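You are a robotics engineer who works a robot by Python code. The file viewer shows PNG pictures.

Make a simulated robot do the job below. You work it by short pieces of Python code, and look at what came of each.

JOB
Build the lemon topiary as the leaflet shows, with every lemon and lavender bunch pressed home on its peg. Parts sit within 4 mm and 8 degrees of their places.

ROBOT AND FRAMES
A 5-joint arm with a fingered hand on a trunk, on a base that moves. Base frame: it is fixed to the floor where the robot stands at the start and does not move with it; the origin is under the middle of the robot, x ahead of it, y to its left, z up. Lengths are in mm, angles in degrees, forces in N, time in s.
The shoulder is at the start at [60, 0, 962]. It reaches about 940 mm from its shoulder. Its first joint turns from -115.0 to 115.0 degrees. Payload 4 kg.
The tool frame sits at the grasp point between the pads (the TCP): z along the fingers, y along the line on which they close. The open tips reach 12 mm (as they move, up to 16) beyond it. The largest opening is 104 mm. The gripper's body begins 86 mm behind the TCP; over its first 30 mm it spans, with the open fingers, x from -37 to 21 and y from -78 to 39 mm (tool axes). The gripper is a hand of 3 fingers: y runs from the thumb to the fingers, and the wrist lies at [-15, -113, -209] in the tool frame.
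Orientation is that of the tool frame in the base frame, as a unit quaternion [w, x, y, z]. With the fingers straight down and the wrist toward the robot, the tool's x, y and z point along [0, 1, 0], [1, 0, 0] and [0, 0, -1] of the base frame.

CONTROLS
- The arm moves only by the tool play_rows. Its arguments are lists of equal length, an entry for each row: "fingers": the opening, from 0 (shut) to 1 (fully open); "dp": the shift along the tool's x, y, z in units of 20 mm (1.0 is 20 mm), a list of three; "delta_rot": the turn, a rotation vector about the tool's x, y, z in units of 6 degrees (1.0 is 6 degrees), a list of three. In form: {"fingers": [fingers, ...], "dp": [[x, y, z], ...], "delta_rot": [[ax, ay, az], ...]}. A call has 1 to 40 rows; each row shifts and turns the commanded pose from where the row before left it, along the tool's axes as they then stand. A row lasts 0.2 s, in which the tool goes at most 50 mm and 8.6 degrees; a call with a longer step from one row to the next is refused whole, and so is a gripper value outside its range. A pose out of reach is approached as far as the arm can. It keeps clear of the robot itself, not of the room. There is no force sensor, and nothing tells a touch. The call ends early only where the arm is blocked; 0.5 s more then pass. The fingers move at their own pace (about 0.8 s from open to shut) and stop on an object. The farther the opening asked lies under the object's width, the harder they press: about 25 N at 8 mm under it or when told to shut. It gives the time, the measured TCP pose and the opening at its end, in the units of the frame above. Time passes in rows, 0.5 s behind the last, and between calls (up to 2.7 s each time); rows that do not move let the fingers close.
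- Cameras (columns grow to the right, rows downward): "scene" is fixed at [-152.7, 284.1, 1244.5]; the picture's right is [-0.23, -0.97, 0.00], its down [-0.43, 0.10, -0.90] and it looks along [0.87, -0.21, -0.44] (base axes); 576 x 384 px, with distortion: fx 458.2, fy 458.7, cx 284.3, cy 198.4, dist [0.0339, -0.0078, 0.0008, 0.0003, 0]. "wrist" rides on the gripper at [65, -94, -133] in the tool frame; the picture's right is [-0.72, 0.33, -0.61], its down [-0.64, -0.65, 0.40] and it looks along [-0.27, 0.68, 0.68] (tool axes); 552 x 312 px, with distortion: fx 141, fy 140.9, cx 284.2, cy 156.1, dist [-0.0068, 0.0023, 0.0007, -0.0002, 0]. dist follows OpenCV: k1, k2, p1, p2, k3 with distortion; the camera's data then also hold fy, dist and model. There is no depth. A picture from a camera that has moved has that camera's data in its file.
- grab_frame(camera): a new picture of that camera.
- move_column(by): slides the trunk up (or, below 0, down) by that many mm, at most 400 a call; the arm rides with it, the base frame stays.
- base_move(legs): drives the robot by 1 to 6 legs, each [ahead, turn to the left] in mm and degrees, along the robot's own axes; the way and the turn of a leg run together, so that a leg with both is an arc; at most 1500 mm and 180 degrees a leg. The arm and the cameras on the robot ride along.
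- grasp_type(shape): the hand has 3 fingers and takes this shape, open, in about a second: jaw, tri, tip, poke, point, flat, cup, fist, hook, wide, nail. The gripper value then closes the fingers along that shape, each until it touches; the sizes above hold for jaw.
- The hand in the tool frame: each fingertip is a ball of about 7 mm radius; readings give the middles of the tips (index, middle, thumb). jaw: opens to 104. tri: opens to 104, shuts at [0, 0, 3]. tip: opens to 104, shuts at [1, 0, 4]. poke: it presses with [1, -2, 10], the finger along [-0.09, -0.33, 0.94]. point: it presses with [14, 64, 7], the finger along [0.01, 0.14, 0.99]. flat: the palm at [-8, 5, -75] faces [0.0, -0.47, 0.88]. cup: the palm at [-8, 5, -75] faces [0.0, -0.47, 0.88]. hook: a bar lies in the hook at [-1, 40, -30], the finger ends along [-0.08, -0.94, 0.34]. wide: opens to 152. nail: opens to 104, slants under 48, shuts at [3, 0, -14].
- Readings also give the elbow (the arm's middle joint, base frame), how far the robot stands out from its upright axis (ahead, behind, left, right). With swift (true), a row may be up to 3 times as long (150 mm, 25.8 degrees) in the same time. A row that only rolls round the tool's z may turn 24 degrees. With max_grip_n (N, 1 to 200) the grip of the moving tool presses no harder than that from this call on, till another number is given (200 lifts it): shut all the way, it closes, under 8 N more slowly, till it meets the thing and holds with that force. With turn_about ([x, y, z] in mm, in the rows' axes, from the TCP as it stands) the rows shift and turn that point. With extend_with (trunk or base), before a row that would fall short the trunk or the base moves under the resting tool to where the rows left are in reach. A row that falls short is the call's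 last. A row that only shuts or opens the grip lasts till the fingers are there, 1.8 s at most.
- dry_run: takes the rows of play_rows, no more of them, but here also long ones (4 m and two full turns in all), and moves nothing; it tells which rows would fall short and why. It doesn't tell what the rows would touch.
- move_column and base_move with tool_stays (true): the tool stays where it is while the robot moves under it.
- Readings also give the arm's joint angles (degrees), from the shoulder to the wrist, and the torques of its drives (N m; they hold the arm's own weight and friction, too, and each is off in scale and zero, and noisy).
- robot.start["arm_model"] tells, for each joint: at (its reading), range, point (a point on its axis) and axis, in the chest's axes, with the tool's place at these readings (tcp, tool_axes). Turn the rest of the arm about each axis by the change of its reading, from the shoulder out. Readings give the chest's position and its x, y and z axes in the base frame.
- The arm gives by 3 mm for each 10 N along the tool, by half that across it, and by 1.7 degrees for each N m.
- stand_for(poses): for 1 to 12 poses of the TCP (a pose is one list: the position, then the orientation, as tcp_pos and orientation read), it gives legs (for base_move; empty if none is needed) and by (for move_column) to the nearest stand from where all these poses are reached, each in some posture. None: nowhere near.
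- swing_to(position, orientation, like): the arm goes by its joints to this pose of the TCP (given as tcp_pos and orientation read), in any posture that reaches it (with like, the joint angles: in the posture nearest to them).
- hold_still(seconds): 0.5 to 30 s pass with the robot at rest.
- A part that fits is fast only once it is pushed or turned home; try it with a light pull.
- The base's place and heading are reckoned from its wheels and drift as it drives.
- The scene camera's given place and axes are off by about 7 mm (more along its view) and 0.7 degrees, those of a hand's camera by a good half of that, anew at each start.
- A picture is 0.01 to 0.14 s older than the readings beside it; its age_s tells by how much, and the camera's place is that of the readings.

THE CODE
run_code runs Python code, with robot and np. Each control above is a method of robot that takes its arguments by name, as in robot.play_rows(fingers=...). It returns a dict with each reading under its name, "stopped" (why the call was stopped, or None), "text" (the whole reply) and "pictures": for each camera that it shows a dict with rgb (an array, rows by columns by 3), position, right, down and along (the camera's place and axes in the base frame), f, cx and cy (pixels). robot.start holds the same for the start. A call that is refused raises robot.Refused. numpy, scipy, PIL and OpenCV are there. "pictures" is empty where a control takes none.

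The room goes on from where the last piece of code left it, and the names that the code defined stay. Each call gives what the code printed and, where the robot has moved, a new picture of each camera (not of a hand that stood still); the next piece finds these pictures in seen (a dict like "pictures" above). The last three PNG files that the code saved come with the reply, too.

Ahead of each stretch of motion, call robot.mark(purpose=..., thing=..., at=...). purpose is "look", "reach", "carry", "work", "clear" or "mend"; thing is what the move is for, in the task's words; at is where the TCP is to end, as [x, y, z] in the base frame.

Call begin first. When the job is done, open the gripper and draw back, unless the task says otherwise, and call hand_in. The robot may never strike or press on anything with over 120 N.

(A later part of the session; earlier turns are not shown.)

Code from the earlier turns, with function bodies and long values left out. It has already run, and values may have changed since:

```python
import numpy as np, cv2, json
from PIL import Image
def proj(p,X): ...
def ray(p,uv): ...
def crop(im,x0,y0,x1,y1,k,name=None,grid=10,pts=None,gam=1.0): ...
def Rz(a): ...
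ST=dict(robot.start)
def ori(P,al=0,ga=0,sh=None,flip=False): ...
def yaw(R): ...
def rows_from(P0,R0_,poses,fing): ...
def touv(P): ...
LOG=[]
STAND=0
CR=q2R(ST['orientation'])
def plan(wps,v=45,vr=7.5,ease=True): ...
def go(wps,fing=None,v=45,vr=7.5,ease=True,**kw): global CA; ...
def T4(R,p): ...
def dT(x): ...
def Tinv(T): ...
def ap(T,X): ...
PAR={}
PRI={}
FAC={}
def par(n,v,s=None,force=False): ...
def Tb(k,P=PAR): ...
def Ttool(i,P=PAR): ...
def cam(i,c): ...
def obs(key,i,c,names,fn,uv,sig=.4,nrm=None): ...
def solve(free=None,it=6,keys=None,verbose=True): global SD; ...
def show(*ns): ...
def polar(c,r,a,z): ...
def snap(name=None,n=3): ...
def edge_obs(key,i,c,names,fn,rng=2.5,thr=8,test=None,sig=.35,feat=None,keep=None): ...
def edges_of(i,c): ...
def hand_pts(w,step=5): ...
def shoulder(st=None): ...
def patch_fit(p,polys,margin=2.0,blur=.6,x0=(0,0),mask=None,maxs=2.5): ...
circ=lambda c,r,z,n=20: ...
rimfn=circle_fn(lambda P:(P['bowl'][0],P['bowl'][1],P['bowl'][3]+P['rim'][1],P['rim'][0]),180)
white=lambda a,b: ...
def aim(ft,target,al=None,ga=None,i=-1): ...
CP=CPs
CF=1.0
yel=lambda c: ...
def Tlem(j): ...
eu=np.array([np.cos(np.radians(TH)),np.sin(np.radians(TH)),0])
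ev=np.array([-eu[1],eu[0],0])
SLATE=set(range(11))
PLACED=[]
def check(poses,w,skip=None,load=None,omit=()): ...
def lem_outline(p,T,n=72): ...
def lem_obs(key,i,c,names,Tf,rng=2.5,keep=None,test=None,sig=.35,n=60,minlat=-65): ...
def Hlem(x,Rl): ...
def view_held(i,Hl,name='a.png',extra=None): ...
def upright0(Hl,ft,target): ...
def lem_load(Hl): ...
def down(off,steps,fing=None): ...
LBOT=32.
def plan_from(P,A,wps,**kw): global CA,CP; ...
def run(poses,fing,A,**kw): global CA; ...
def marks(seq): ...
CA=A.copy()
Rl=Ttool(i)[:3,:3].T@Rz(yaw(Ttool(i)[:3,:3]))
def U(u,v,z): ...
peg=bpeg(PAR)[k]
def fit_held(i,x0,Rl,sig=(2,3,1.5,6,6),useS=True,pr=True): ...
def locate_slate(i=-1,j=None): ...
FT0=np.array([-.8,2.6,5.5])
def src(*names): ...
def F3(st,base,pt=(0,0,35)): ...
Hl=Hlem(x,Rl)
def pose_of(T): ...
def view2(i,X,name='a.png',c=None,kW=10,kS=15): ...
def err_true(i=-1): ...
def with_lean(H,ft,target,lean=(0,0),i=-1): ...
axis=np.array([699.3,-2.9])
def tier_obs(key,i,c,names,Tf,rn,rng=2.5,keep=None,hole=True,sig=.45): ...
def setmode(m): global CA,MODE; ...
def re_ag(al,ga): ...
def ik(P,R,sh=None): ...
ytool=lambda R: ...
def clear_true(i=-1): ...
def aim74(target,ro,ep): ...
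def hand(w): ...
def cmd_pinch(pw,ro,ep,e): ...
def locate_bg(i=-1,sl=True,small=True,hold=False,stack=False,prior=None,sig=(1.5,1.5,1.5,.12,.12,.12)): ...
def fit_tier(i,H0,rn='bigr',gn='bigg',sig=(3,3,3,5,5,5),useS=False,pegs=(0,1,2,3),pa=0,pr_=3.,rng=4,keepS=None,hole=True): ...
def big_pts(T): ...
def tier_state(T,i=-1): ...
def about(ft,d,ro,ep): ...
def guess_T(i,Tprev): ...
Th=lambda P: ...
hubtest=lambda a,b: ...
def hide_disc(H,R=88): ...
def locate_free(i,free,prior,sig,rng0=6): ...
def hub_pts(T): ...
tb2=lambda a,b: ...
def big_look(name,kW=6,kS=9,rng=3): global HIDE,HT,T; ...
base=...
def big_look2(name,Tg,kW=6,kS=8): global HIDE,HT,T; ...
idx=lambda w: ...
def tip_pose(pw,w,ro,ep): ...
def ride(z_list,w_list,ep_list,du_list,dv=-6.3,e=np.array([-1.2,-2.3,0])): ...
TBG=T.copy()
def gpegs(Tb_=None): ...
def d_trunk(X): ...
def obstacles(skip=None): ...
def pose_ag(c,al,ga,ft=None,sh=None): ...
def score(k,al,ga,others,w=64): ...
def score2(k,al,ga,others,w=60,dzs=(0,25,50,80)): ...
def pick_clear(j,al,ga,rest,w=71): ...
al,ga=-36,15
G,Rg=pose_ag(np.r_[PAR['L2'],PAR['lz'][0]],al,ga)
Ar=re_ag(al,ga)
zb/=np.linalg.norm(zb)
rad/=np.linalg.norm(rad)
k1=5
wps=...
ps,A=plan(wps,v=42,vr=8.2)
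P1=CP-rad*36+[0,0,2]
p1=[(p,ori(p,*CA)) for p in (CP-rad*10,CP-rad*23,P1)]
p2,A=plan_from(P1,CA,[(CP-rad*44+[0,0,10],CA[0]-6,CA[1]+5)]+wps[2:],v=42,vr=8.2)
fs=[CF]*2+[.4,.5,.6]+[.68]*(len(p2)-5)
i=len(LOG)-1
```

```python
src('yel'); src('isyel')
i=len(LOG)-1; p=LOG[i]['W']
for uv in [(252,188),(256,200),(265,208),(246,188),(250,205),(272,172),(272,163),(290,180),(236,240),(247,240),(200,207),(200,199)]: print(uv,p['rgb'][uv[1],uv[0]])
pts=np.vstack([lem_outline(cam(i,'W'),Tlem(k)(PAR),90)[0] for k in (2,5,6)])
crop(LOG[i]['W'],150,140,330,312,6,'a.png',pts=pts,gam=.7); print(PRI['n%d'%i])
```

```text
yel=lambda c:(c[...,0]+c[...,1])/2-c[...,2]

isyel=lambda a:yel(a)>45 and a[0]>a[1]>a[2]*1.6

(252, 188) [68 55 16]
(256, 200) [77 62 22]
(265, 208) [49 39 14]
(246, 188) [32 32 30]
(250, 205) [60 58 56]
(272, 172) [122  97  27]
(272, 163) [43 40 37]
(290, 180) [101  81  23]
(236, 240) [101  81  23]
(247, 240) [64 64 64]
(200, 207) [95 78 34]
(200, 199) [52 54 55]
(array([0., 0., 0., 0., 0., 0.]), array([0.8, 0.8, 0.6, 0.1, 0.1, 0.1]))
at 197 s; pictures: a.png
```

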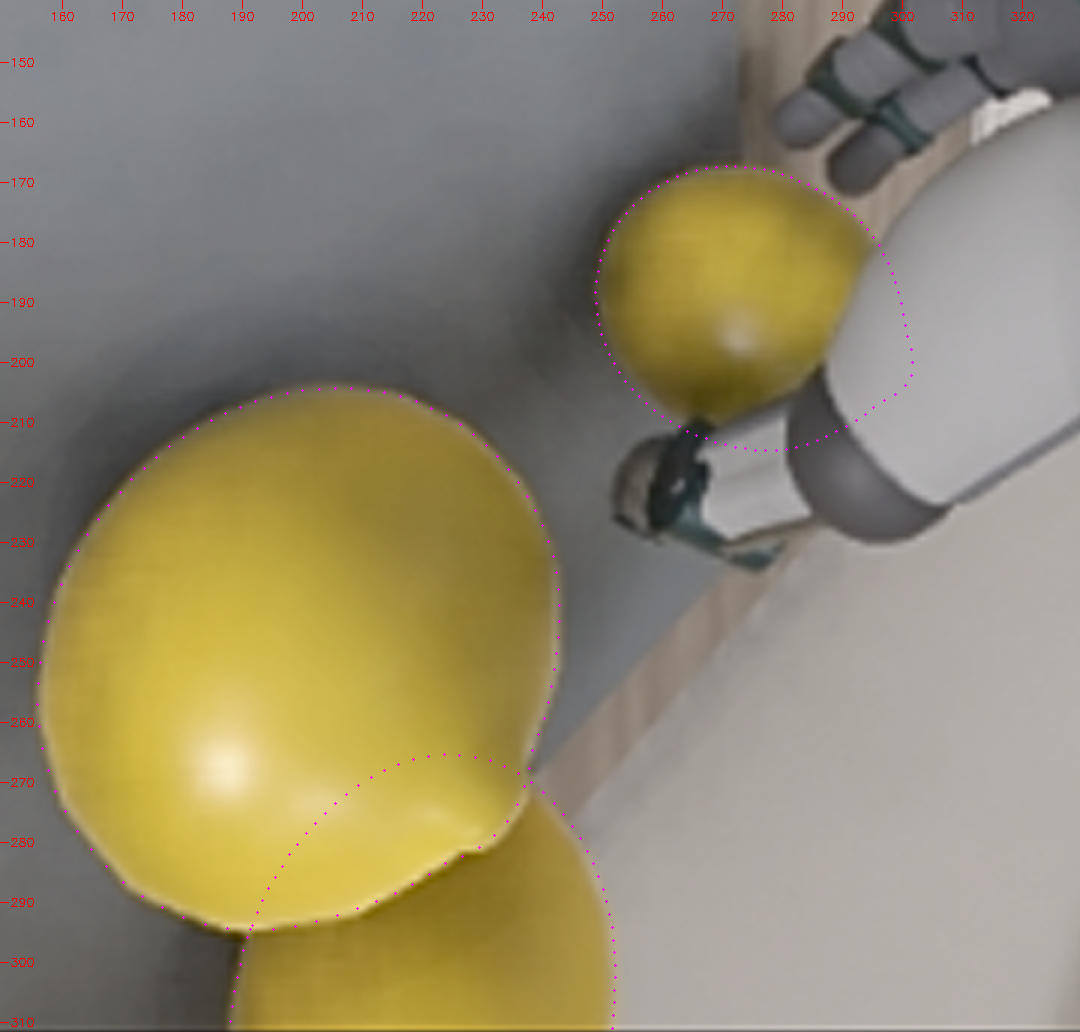

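```python
def ytest(a,b):
    m=(a[0]+a[1])/2; return yel(a)>26 and yel(a)>.55*m and a[0]>a[1]>.72*a[0] and yel(b)<.45*yel(a)
i=len(LOG)-1; locate_slate(j=2); solve(['b4']+['n%d'%k for k in range(len(LOG)) if LOG[k]['stand']==4 and 'n%d'%k in PAR],verbose=False); show('b4','n%d'%i,'n%d'%(i-1))
print('lemon in tool',ap(Tinv(Ttool(i)),np.r_[PAR['L2'],PAR['lz'][0]]))
```

```text
[54, 40, 16, 0, 0] (0, 0) n91 [2.1, 3.29, -0.75, -0.02, -0.1, -0.41] +- [0.07, 0.06, 0.14, 0.09, 0.09, 0.06]
b4 [-2.78, 3.7, -0.02] +- [0.36, 0.35, 0.06]
n91 [2.18, 2.03, -0.4, -0.0, -0.08, -0.34] +- [0.29, 0.42, 0.24, 0.09, 0.09, 0.06]
n90 [2.48, 1.0, -2.27, 0.48, -0.23, -0.2] +- [0.37, 0.65, 0.56, 0.12, 0.11, 0.1]
lemon in tool [-4.  -3.6  7.3]
at 197 s; pictures: none, as the robot has not moved
```

```python
def centre_on(j,f=.61,reg=.5):
    c=np.r_[PAR['L%d'%j],PAR['lz'][0]]; x=ap(Tinv(Ttool(len(LOG)-1)),c); tgt=FT0.copy(); tgt[2]=np.clip(x[2],FT0[2]-1,FT0[2]+1)
    e=np.array(ST['tcp_pos'])-CP; P=aim(tgt,c)[0]+reg*e*[1,1,0]; print('shift',P-CP)
    Pm=(CP+P)/2; run([(Pm,ori(Pm,*CA)),(P,ori(P,*CA))],[CF,f],CA)
    snap('centred'); i=len(LOG)-1; par('n%d'%i,PAR['n%d'%(i-1)],[1,1,1,.1,.1,.1],force=True); locate_slate(j=j); x=ap(Tinv(Ttool(i)),c); print('lemon in tool',x); return x
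x=centre_on(2)
```

```text
shift [-0.6 -4.9  2.8]
t 197.8 stop None tcp [ 913.2 -281.5  784.5] err [-0.9  2.7 -0.6] rot err [0.05, -0.25, 0.18] w 60.9 q [-62.3, 95.0, 0.0, 60.7, 0.0, -14.6, -65.1] chest [240.8, -257.3, 1360.0]
[59, 43, 22, 0, 0] (0, 0) n92 [2.4, 2.25, -0.26, 0.03, -0.1, -0.5] +- [0.07, 0.06, 0.14, 0.09, 0.08, 0.05]
lemon in tool [-1.5  1.7  7. ]
at 198 s; pictures: scene, wrist
```

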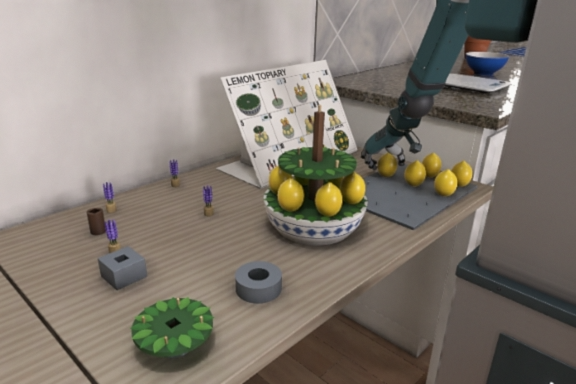

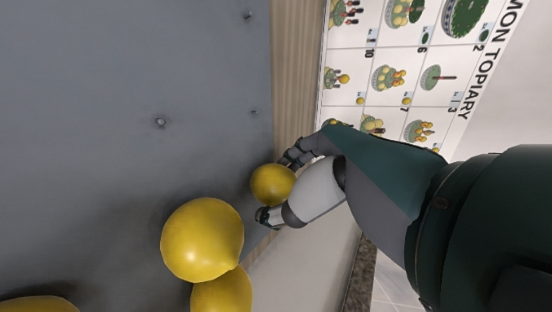

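```python
def grip_now(j,name,d=(0,0,0)):
    global Rl,Hl
    c=np.r_[PAR['L%d'%j],PAR['lz'][0]]; P=CP+CR@np.array(d,float)
    r=run([(P,ori(P,*CA))]*3,[.55,.5,.4],CA); print(r['fingertips'])
    snap(name+' gripped'); i=len(LOG)-1; par('n%d'%i,PAR['n%d'%(i-1)],[.7,.7,.7,.1,.1,.1],force=True); SLATE.discard(j); locate_slate(); x0=ap(Tinv(Ttool(i)),c); print('before, in tool',x0)
    Rl=Ttool(i)[:3,:3].T@Rz(yaw(Ttool(i)[:3,:3]))
    Hl=fit_held(i,np.r_[x0,0,0],Rl,sig=(2,2,1,4,4)); view_held(i,Hl); T=Ttool(i)@Hl; print('bottom moved',ap(T,[0,0,-LBOT])-(c-[0,0,LBOT])); return 'hl%d'%i
TB=np.zeros(5)
hn=grip_now(2,'lemon 7',(-.3,-.6,1.2))
```

```text
t 199.1 stop None tcp [ 914.9 -282.8  782. ] err [ 0.5  2.6 -2.5] rot err [0.03, -0.03, 0.1] w 43.4 q [-62.2, 95.4, 0.0, 60.0, 0.0, -14.2, -65.1] chest [240.7, -257.4, 1360.0]
[[6.2, 30.7, 4.5], [-10.7, 30.0, 4.0], [0.2, -28.3, 3.3]]
[41, 21, 0, 0] (0, 0) n93 [2.11, 1.93, 0.43, -0.03, -0.1, -0.53] +- [0.14, 0.08, 0.26, 0.09, 0.09, 0.08]
before, in tool [-1.   1.4  5.4]
67 32 [0.3, 0.39] hl93 [-0.84, 1.44, 5.71, -2.79, -0.64] +- [0.21, 0.39, 0.5, 1.76, 1.15]
bottom moved [ 1.5 -0.8 -0.3]
at 199 s; pictures: scene, wrist, a.png
```

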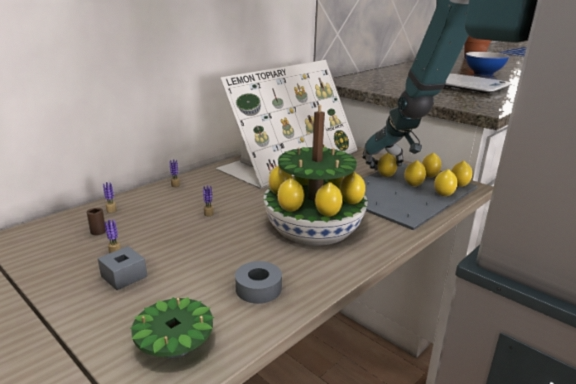

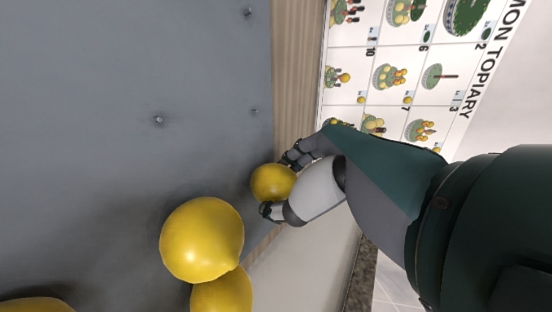

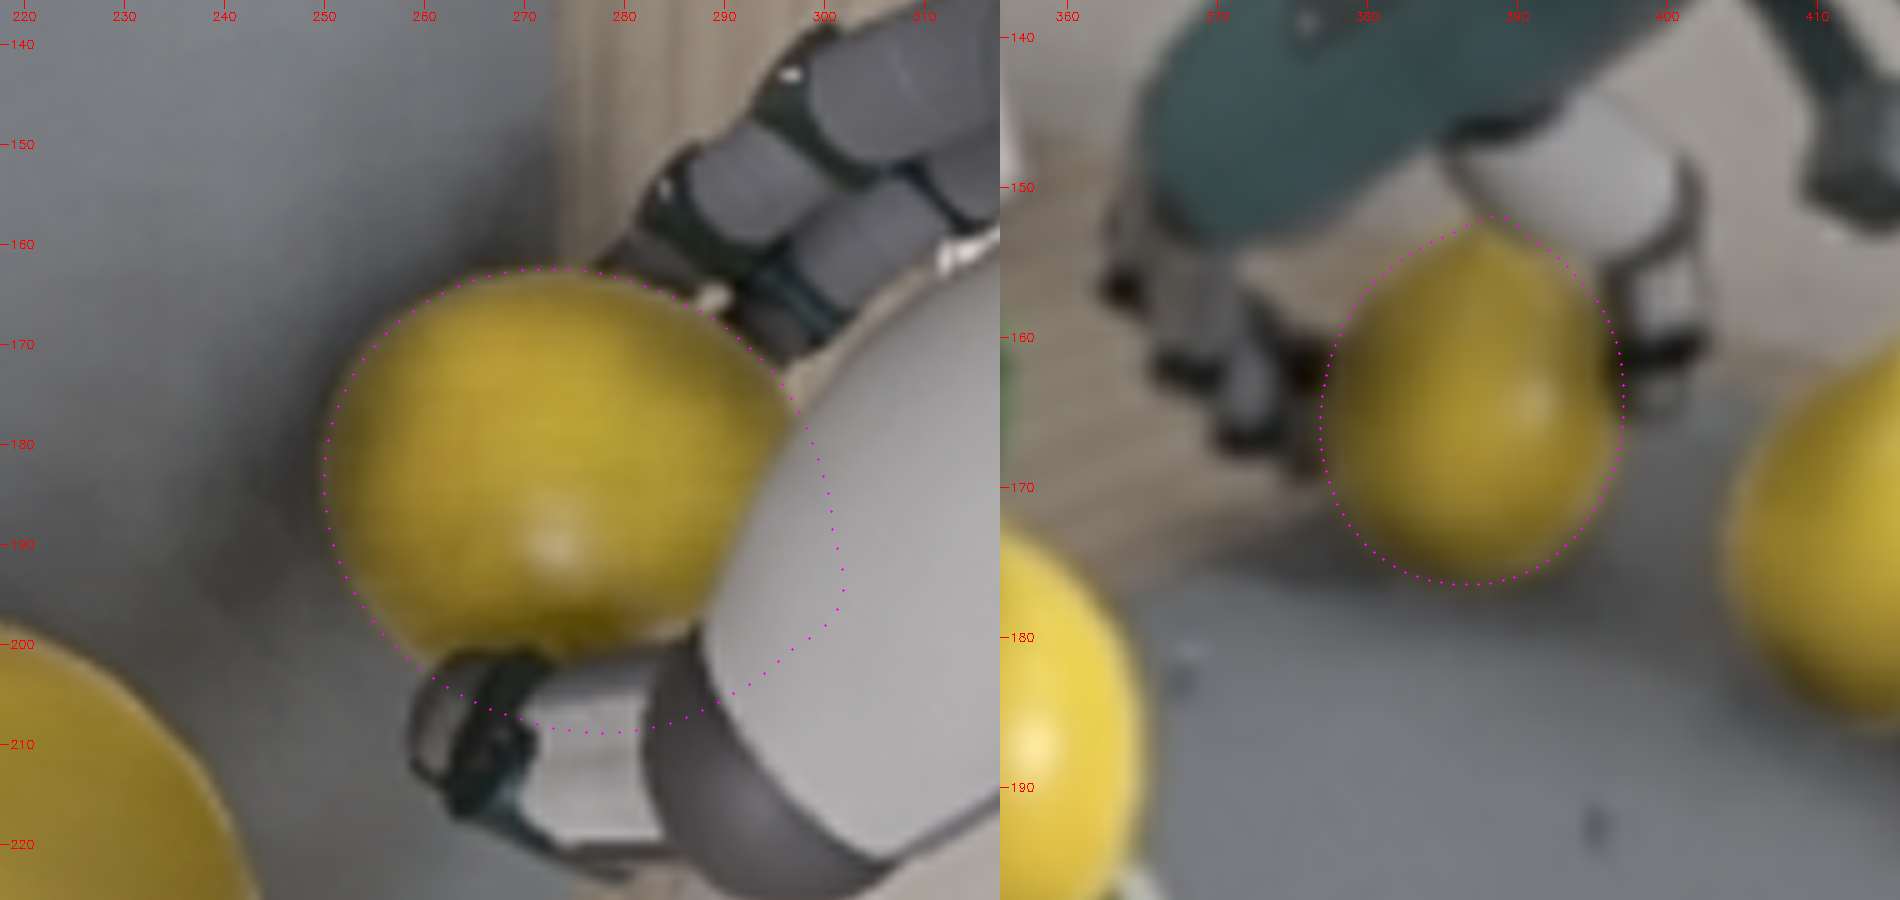

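```python
TB=np.array([0,0,0,-2.,-.5]); i=len(LOG)-1; Hl=fit_held(i,np.r_[-1,1.4,5.4,0,0],Rl,sig=(1,1,1,1.5,1.5))
Hl=Hlem(np.r_[PAR[hn][:3],0,0],Rl)
def carry2(peg_,via,name,dry=False,h=7,v=38,up=35,last=(0,0,22)):
    global peg,base
    peg=np.array(peg_); ft=ap(Hl,[0,0,-LBOT]); w=upright0(Hl,ft,peg+[0,0,h]); print(w)
    wps=[(CP+[0,0,up],*CA)]+[(p,w[1],w[2]) if np.ndim(p[0])==0 else p for p in via]+[(w[0]+last,w[1],w[2]),w]
    poses,_=plan(wps,v=v); print(len(poses),check(poses,46,load=lem_load(Hl)))
    if dry:
        for k in range(1,len(poses)): print(k,touv(ap(Tb(STAND),poses[k][0])[:2]).round(),poses[k][0][2].round(),check(poses[k-1:k+1],46,load=lem_load(Hl)))
        print(robot.dry_run(**rows_from(CP,CR,poses[-40:],[CF]*len(poses[-40:])))['text'][:200]); return
    robot.mark(purpose='carry',thing=name,at=(w[0]-[0,0,h+12]).tolist())
    r=go(wps,v=v); print(r['fingertips']); base=np.array(r['joint torques']); snap(name+' over peg')
eu3=np.r_[eu[:2],0]; ev3=np.r_[ev[:2],0]
via=[U(590,-660,890),U(505,-470,965),U(512,-392,972)]
carry2(gpegs()[2],via,'lemon',dry=True,last=-6*eu3+[0,0,16])
```

```text
67 32 [0.31, 0.41] hl93 [-0.87, 1.43, 5.71, -0.47, -0.16] +- [0.16, 0.34, 0.44, 1.24, 0.91]
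(array([654.3, -35.8, 950.6]), np.float64(-36.06348120087476), np.float64(15.272069418223992))
15 {'trunk': 17, '*trunk': 18, 'table': 43, '*table': 26, 'slate': 25, '*slate': 31, 'placed': 57, '*placed': 46, 'big': 34, '*big': 17}
1 [ 622. -717.] 837.0 {'table': 43, '*table': 26, 'slate': 25, '*slate': 31}
2 [ 610. -696.] 862.0 {'slate': 43, '*slate': 40}
3 [ 596. -671.] 882.0 {'slate': 56, '*slate': 45}
4 [ 581. -644.] 900.0 {'*slate': 58}
5 [ 566. -617.] 916.0 {}
6 [ 550. -588.] 930.0 {}
7 [ 534. -559.] 942.0 {}
8 [ 521. -528.] 952.0 {}
9 [ 510. -495.] 960.0 {'big': 56, '*big': 60}
10 [ 504. -461.] 966.0 {'trunk': 50, 'big': 51, '*big': 47}
11 [ 503. -426.] 970.0 {'trunk': 42, '*placed': 57, 'big': 51, '*big': 40}
12 [ 512. -392.] 972.0 {'trunk': 34, '*trunk': 44, '*placed': 55, 'big': 53, '*big': 38}
13 [ 533. -371.] 961.0 {'trunk': 20, '*trunk': 21, '*placed': 54, 'big': 44, '*big': 27}
14 [ 536. -372.] 951.0 {'trunk': 17, '*trunk': 18, 'placed': 57, '*placed': 46, 'big': 34, '*big': 17}
every row is in reach
fingertips at the last pose, as now bent (base frame): [[653.0, -7.0, 936.0], [667.0, -6.0, 946.0], [655.0, -64.0, 955.0]]
at 199 s; pictures: scene, wrist
```

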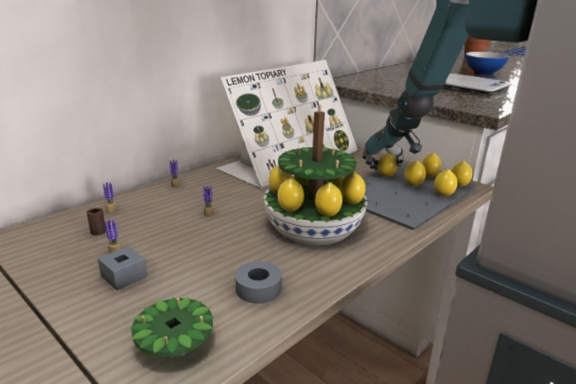

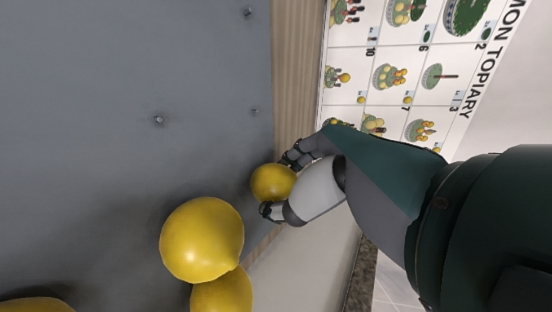

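```python
carry2(gpegs()[2],via,'lemon',last=-6*eu3+[0,0,16])
i=len(LOG)-1
def lem_sph(c): return np.array([np.r_[np.array(c)+[0,0,z],r] for z,r in((0,27.2),(-8,24.5),(8,24.5),(16,19.5),(30,8))])
def lem_sphT(T): return np.array([np.r_[ap(T,[0,0,z]),r] for z,r in((0,27.2),(-8,24.5),(8,24.5),(16,19.5),(30,8))])
def trunk_sph(z0=895,z1=990): return np.array([[axis[0],axis[1],z,11.5] for z in np.arange(z0,z1,5)]+[[axis[0],axis[1],z,4] for z in np.arange(996,1012,4)])
def hand_sph(i,c):
    H=hand_pts(LOG[i]['st']['grip_width'],4)
    if c=='W': H=H[(np.linalg.norm(H[:,:3]-[66,-98,-137],axis=1)>40)]
    return np.c_[ap(Ttool(i),H[:,:3]),H[:,3]]
def occl(i,c,Sp,discs=(),depth=None,m=1.5):
    """keep(u,X): the ray through u is free of the spheres (and discs (T,R,thick)) up to X, or up to `depth`"""
    p=cam(i,c); cp=p['position']; D=Sp[:,:3]-cp
    def keep(u,X=None):
        d=ray(p,np.atleast_2d(u)); d=d/np.linalg.norm(d,axis=1)[:,None]; L=np.linalg.norm(X-cp,axis=1) if X is not None else np.full(len(d),1e4 if depth is None else depth)
        t=d@D.T; g=np.sqrt(np.maximum((D*D).sum(1)[None]-t*t,0))-Sp[:,3]-m*t/p['f']; ok=~((g<0)&(t>15)&(t<L[:,None]+3)).any(1)
        for T,R,th in discs:
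            cl=ap(Tinv(T),cp); dl=d@T[:3,:3]
            for z in (0,-th):
                s=(z-cl[2])/dl[:,2]; ok&=~((s>0)&(s<L)&(np.linalg.norm(cl[:2]+s[:,None]*dl[:,:2],axis=1)<R+m*s/p['f']))
        return ok
    return keep
T=Ttool(i)@Hl
view2(i,np.vstack([big_pts(TBG),gpegs(),[ap(T,[0,0,-LBOT])]]),c=peg+[0,0,8],kW=6,kS=10)
```

```text
(array([654.3, -35.8, 950.6]), np.float64(-36.06348120087476), np.float64(15.272069418223992))
15 {'trunk': 17, '*trunk': 18, 'table': 43, '*table': 26, 'slate': 25, '*slate': 31, 'placed': 57, '*placed': 46, 'big': 34, '*big': 17}
t 202.6 stop None tcp [655.8 -36.  949.8] err [ 1.5 -0.2 -0.8] rot err [0.17, -0.25, -0.16] w 44.2 q [-96.3, 58.3, 0.0, 122.2, 0.0, -39.4, -65.4] chest [240.7, -257.4, 1360.0]
[[6.2, 30.7, 4.5], [-10.7, 30.0, 4.0], [0.5, -29.7, 2.9]]
at 203 s; pictures: scene, wrist, a.png
```

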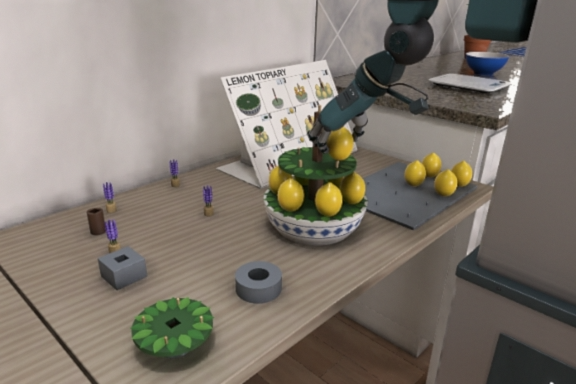

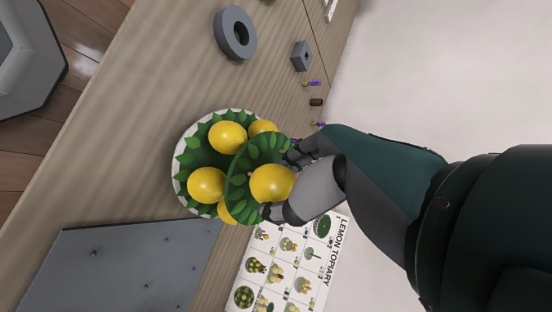

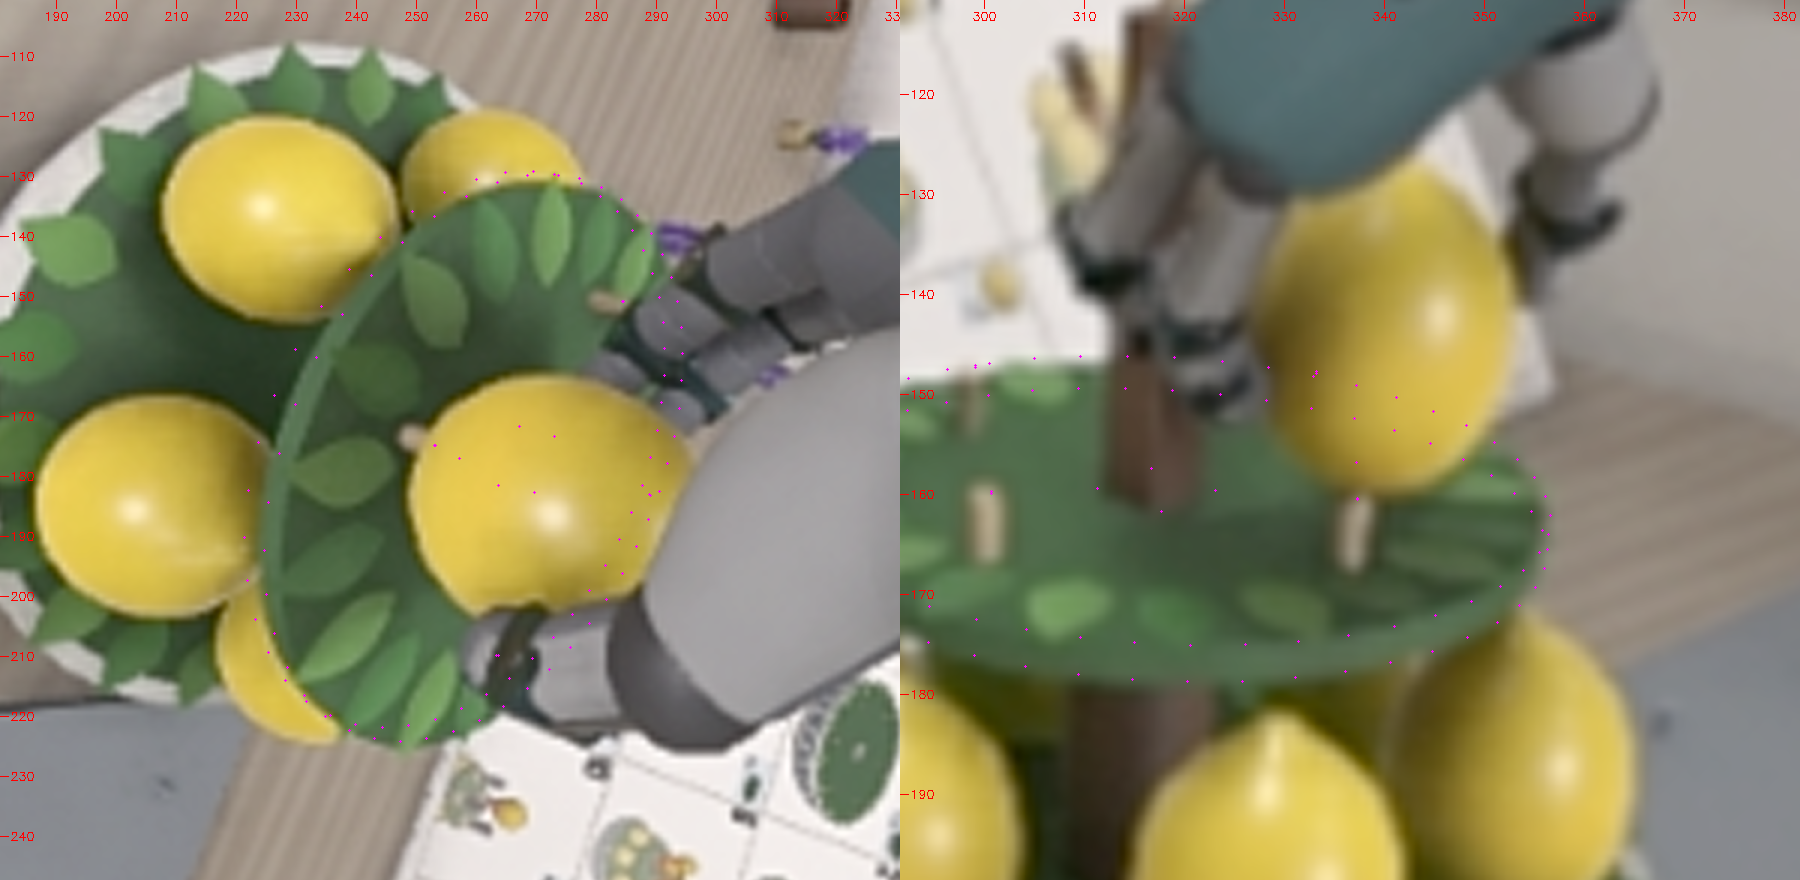

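```python
def patch_fit2(p,polys,margin=2.0,blur=.6,x0=(0,0),keep=None,maxs=2.5):
    A=np.vstack(polys)+x0; lo=np.floor(A.min(0)-margin-1).astype(int); hi=np.ceil(A.max(0)+margin+2).astype(int); H,W=p['rgb'].shape[:2]
    if lo.min()<0 or hi[0]>W or hi[1]>H: return None
    gx,gy=np.meshgrid(np.arange(lo[0],hi[0]),np.arange(lo[1],hi[1])); M=keep(np.c_[gx.ravel(),gy.ravel()].astype(float)).reshape(gx.shape)
    return patch_fit(p,polys,margin,blur,x0,lambda I:M,maxs)
def peg_fit(key,i,c,names,Tf,loc,r,h,kp,sig=.25,maxs=2.2,pr=True):
    """loc: peg tops in the part's frame; pixels hidden by kp are left out"""
    p=cam(i,c); T=Tf(PAR); out=[]
    for j,q in enumerate(loc):
        FAC.pop((key+str(j),i,c),None); ax=ap(T,q-np.outer(np.linspace(0,h,7),[0,0,1])); vis=kp(proj(p,ax),ax)
        if vis.sum()<3: continue
        t=proj(p,ap(T,circ(q,r,q[2]))); b=proj(p,ap(T,circ(q,r,q[2]-h))); L=ax.mean(0)
        o=patch_fit2(LOG[i][c],[np.vstack([t,b]),t] if vis[0] else [np.vstack([t,b])],keep=lambda u:kp(u,np.tile(L,(len(u),1))),maxs=maxs)
        if o is None: continue
        s,e,col=o
        if not(col[0][0]>col[0][1] and col[0][0]>70 and np.abs(s).max()<maxs-.1 and e<16): continue
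        m=q-[0,0,h*np.linspace(0,1,7)[vis].mean()]; uv=proj(p,ap(T,m))+s; d=t.mean(0)-b.mean(0); d/=np.linalg.norm(d); n=np.array([d[1],-d[0]])
        w=1 if vis.all() else (.5 if vis[0] or vis[-1] else .05)
        obs(key+str(j),i,c,names,lambda P,cp,m=m:np.tile(ap(Tf(P),m),(2,1)),np.tile(uv,(2,1)),sig,np.array([n,d*w])); out.append((j,int(vis.sum()),s.round(1).tolist()))
    return out
GP=polar([0,0],PAR['bigg'][0],90*np.arange(4),12.9); TG=TBG.copy(); UP={}   # UP: peg index -> placed lemon (centre in tier frame)
def drop(i,pre):
    for k in list(FAC):
        if k[1]==i and k[0].startswith(pre): FAC.pop(k)
def stack_state(held=None,i=-1,nprior=None,nsig=(2,2,2,.25,.25,.3),tsig=(1,1,1,2,2,2.5),pr=True):
    """camera pose from the bowl, then the big tier from both cameras; held: lemon pose in the tool"""
    global TG
    i=i%len(LOG); n='n%d'%i; par(n,np.zeros(6) if nprior is None else nprior,nsig,force=True); g='tg%d'%i; T0=TG.copy(); par(g,np.zeros(6),tsig,force=True); Tf=lambda P:T0@dT(P[g])
    for it in range(5):
        T=Tf(PAR); rg=(5,3,2,1.6,1.6)[it]; K={}
        for c in 'WS':
            Sp=[hand_sph(i,c),trunk_sph()]+[lem_sph(ap(T,q)) for q in UP.values()]+([lem_sphT(Ttool(i)@held)] if held is not None else []); K[c]=np.vstack(Sp)
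        cp=cam(i,'W')['position']; kb=occl(i,'W',K['W'],[(T,82,8)])
        a=edge_obs('rim',i,'W',['bowl','rim'],rimfn,test=white,rng=rg,keep=lambda u,X:kb(u,X)&(((X[:,:2]-PAR['bowl'][:2])/112*(cp-X)[:,:2]).sum(1)<.05*(cp-X)[:,2]),sig=.4)
        b=[lem_obs('pl%d'%k,i,'W',[],lambda P,c=c:T4(np.eye(3),c),keep=occl(i,'W',np.vstack([K['W']]+[lem_sph(q) for m,q in enumerate(PLACED) if m!=k]),[(T,82,8)],depth=np.linalg.norm(c-cp)),rng=rg,sig=.6,minlat=-45) for k,c in enumerate(PLACED)]
        t=[tier_obs('tg',i,c,[g],Tf,'bigr',rng=rg if c=='W' else min(rg,2.5),keep=occl(i,c,K[c]),hole=False)[0] for c in 'WS']
        u=[[lem_obs('tgu%d'%k,i,c,[g],lambda P,q=q:Tf(P)@T4(np.eye(3),q),keep=occl(i,c,np.vstack([hand_sph(i,c),trunk_sph()]+[lem_sph(ap(T,q2)) for m,q2 in UP.items() if m!=k]+([lem_sphT(Ttool(i)@held)] if held is not None else [])),depth=np.linalg.norm(ap(T,q)-cam(i,c)['position'])),rng=min(rg,2.5),sig=.7,minlat=-45) for k,q in UP.items()] for c in 'WS']
        pg=[peg_fit('tgp',i,c,[g],Tf,GP,3.,12.9,occl(i,c,K[c],m=1.)) for c in 'WS'] if it>=3 else None
        solve([n,g],verbose=False)
    TG=Tf(PAR)
    if pr: print(a,b,t,u,pg); show(n,g); print('tier',pose_of(TG))
    return TG
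def held_fit(i,x0,sig=(1,1,1,2,2),extra=None):
    i=i%len(LOG); n='hl%d'%i; par(n,x0,sig,force=True); TfW=lambda P:Ttool(i,P)@Hlem(P[n]+TB,Rl); TfS=lambda P:Ttool(i,P)@Hlem(P[n],Rl); c0=Ttool(i)[:3,3]
    oth=[trunk_sph()]+[lem_sph(ap(TG,q)) for q in UP.values()]+([] if extra is None else [extra]); K={}
    for c in 'WS': K[c]=occl(i,c,np.vstack([hand_sph(i,c)]+oth),depth=np.linalg.norm(c0-cam(i,c)['position'])+5,m=1)
    for it in range(4):
        a=lem_obs('held',i,'W',[n],TfW,rng=3 if it==0 else 1.8,keep=K['W'],n=120)
        b=lem_obs('held',i,'S',[n],TfS,rng=2 if it==0 else 1.5,keep=K['S'],n=60,sig=.5,minlat=-75)
        solve([n],verbose=False)
    print(a,b,[round(float(np.sqrt((v[1](PAR)**2).mean())*v[2]),2) for k,v in FAC.items() if k[:2]==('held',i)],end=' '); show(n); drop(i,'held')
    return Hlem(PAR[n],Rl)
def state2(k,first=False,sig=(.7,.7,1,2,2)):
    global Hl,hn,peg
    i=len(LOG)-1
    stack_state(Hl,nprior=None if first else PAR['n%d'%(i-1)].copy(),nsig=(2,2,2,.25,.25,.3) if first else (1,1,1,.1,.1,.1)); Hl=held_fit(i,PAR[hn],sig); hn='hl%d'%i
    peg=ap(TG,GP[k]); T=Ttool(i)@Hl; L=ap(Tinv(TG),ap(T,[0,0,-LBOT]))-GP[k]
    print('hole - peg',ap(T,[0,0,-LBOT])-peg,'in tier',L,'lean',np.degrees(T[:2,2]),'tier lean',np.degrees(TG[:2,2]),'F',F3(ST,base,(0,0,5))[0])
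    o=[]
    for c,kk,hw in(('W',9,50),('S',15,30)):
        p=cam(i,c); q=proj(p,ap(T,[0,0,-25]))[0]; X=np.vstack([ap(TG,GP),ap(TG,GP-[0,0,12.9]),ap(TG,circ([0,0],81.7,0,60)),[ap(T,[0,0,-LBOT])]])
        o.append(crop(p,int(q[0])-hw,int(q[1])-hw,int(q[0])+hw,int(q[1])+hw,kk,pts=np.vstack([lem_outline(p,T,70)[0],proj(p,X)]),gam=.75))
    Image.fromarray(np.hstack(o)).save('a.png'); return L
L=state2(2,True,sig=(1,1.5,1,3,3))
```

```text
13 [17, 22, 0, 0, 47, 44] [51, 69] [[], []] [[(1, 5, [0.5, -0.1]), (2, 3, [0.3, -0.1])], [(1, 7, [-0.1, -0.5]), (2, 7, [0.2, 0.2])]]
n94 [3.16, -0.15, -0.23, -0.23, -0.14, -0.37] +- [0.28, 0.28, 0.32, 0.13, 0.15, 0.12]
tg94 [0.28, 0.18, -1.05, -0.09, 0.78, -0.16] +- [0.24, 0.22, 0.2, 0.15, 0.14, 0.34]
tier {'top': array([699.9,  -3.9, 894. ]), 'lean': array([-0., -0.]), 'yaw': 31.9}
70 29 [0.2, 0.22] hl94 [-0.33, 0.63, 6.53, 2.37, 1.01] +- [0.21, 0.18, 0.24, 2.03, 0.97]
hole - peg [-2.8 -2.3  5.6] in tier [-3.6 -0.5  5.6] lean [2.2 0.7] tier lean [-0. -0.] F [0. 0. 0.]
at 203 s; pictures: a.png
```

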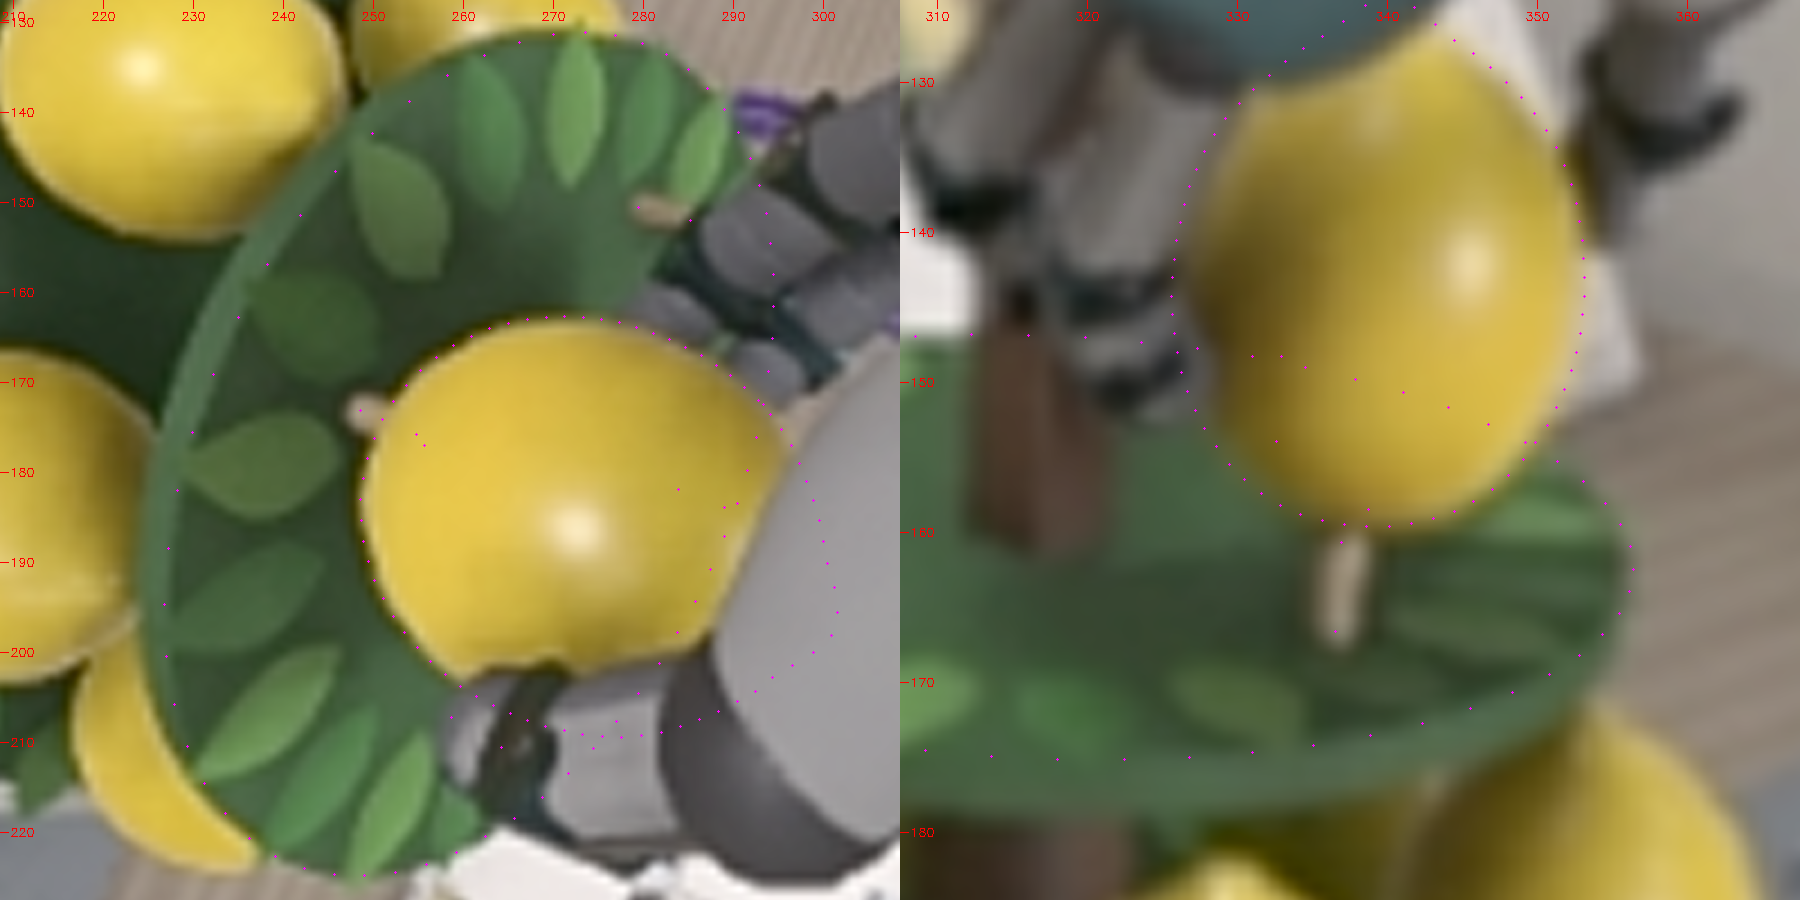

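```python
def over(k,h=1.8,reg=.5,lean=None,fix=(0,0)):
    ft=ap(Hl,[0,0,-LBOT]); e=np.array(ST['tcp_pos'])-CP
    w=aim(ft,peg+[fix[0],fix[1],h]) if lean is None else with_lean(Hl,ft,peg+[fix[0],fix[1],h],lean)[0]
    P=w[0]+reg*e*[1,1,0]; print('shift',P-CP,np.array(w[1:])-CA); Pm=P.copy(); Pm[2]=(P[2]+CP[2])/2
    run([(Pm,ori(Pm,*w[1:])),(P,ori(P,*w[1:]))],CF,w[1:]); snap('over peg'); return state2(k,sig=(.5,.5,.7,1.5,1.5))
L=over(2,fix=(-.4,-.1))
```

```text
shift [ 3.2  2.2 -3.8] [0. 0.]
t 203.4 stop None tcp [659.  -33.2 944.6] err [ 1.5  0.5 -2.2] rot err [0.17, -0.25, -0.12] w 45.0 q [-96.3, 59.2, 0.0, 121.0, 0.0, -39.0, -65.4] chest [240.7, -257.3, 1360.0]
13 [17, 21, 0, 0, 47, 43] [51, 70] [[], []] [[(1, 4, [0.3, -0.4]), (2, 3, [0.2, -0.1])], [(1, 7, [0.0, -0.5]), (2, 5, [0.1, 0.3])]]
n95 [2.28, 0.33, -1.07, -0.29, -0.17, -0.34] +- [0.18, 0.19, 0.26, 0.08, 0.09, 0.08]
tg95 [0.02, 0.07, -0.08, -0.02, -0.0, -0.03] +- [0.21, 0.18, 0.18, 0.14, 0.14, 0.33]
tier {'top': array([699.9,  -3.9, 894. ]), 'lean': array([-0., -0.]), 'yaw': 31.9}
70 29 [0.23, 0.23] hl95 [-0.32, 0.45, 6.47, 3.42, 1.1] +- [0.15, 0.16, 0.22, 1.28, 0.8]
hole - peg [0.1 0.8 1.3] in tier [0.5 0.6 1.3] lean [3.2 0.8] tier lean [-0. -0.] F [-0.   0.6 -0.8]
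at 203 s; pictures: scene, wrist, a.png
```

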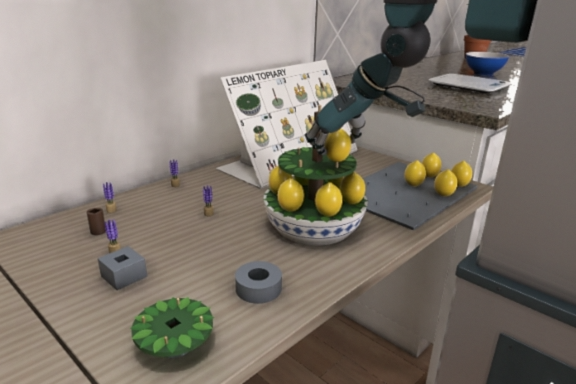

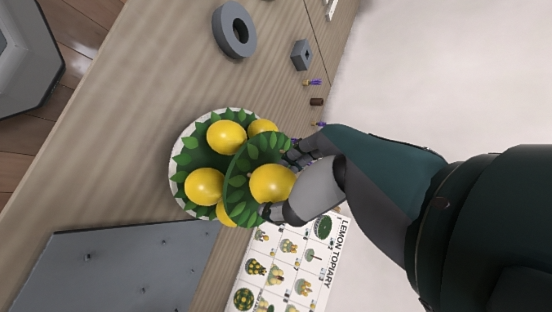

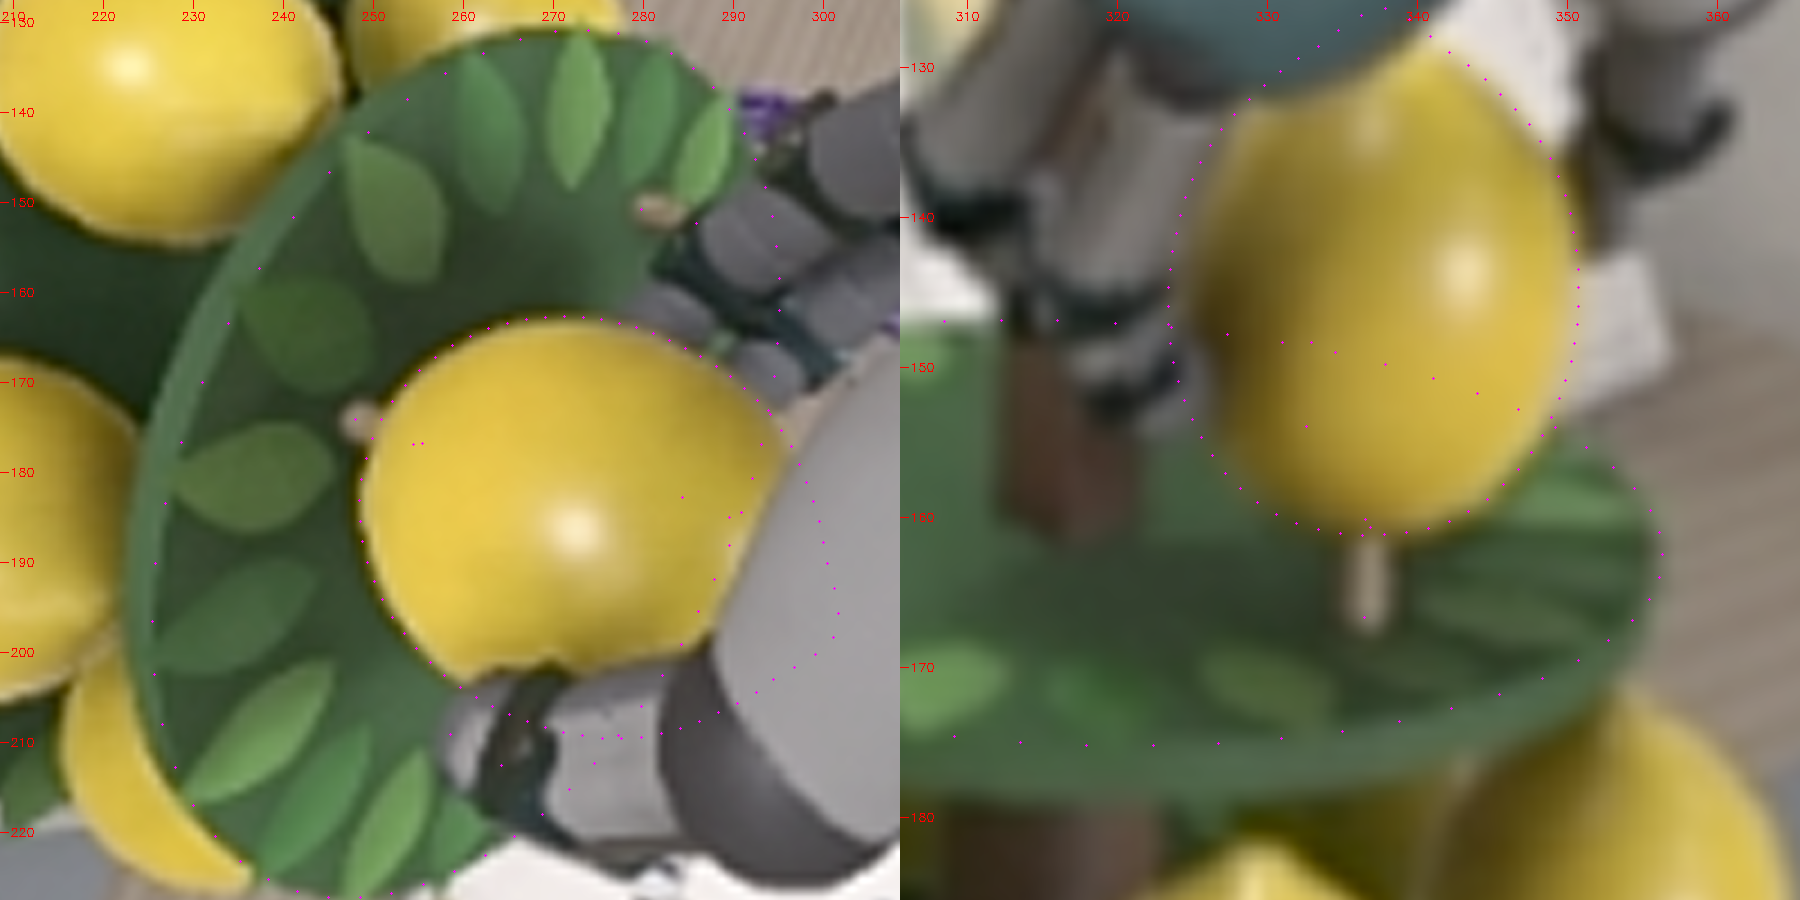

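```python
down([-.7,-.8],[1.5,4,7.5]); snap('entered'); L=state2(2,sig=(.5,.5,.7,1.5,1.5))
```

```text
t 204.5 stop None tcp [658.1 -34.4 939.5] err [1.3 0.1 0.2] rot err [0.15, -0.39, -0.07] w 44.7 q [-96.2, 60.3, 0.0, 120.5, 0.0, -39.6, -65.5] chest [240.7, -257.3, 1360.0]
17 [17, 22, 0, 0, 47, 43] [50, 68] [[], []] [[], [(1, 7, [-0.2, -0.6])]]
n96 [2.58, 0.6, -0.77, -0.33, -0.17, -0.32] +- [0.17, 0.19, 0.25, 0.08, 0.09, 0.08]
tg96 [0.26, -0.1, -0.09, 0.07, -0.08, 0.08] +- [0.23, 0.19, 0.19, 0.14, 0.14, 0.75]
tier {'top': array([700.2,  -3.8, 893.9]), 'lean': array([-0.1, -0.1]), 'yaw': 32.0}
70 29 [0.23, 0.3] hl96 [-0.31, 0.41, 6.4, 3.73, 1.91] +- [0.15, 0.17, 0.22, 1.28, 0.8]
hole - peg [-1.3 -0.9 -4.2] in tier [-1.5 -0.1 -4.2] lean [3.5 1.5] tier lean [-0.1 -0.1] F [-2.   0.6  2.5]
at 204 s; pictures: scene, wrist, a.png
```

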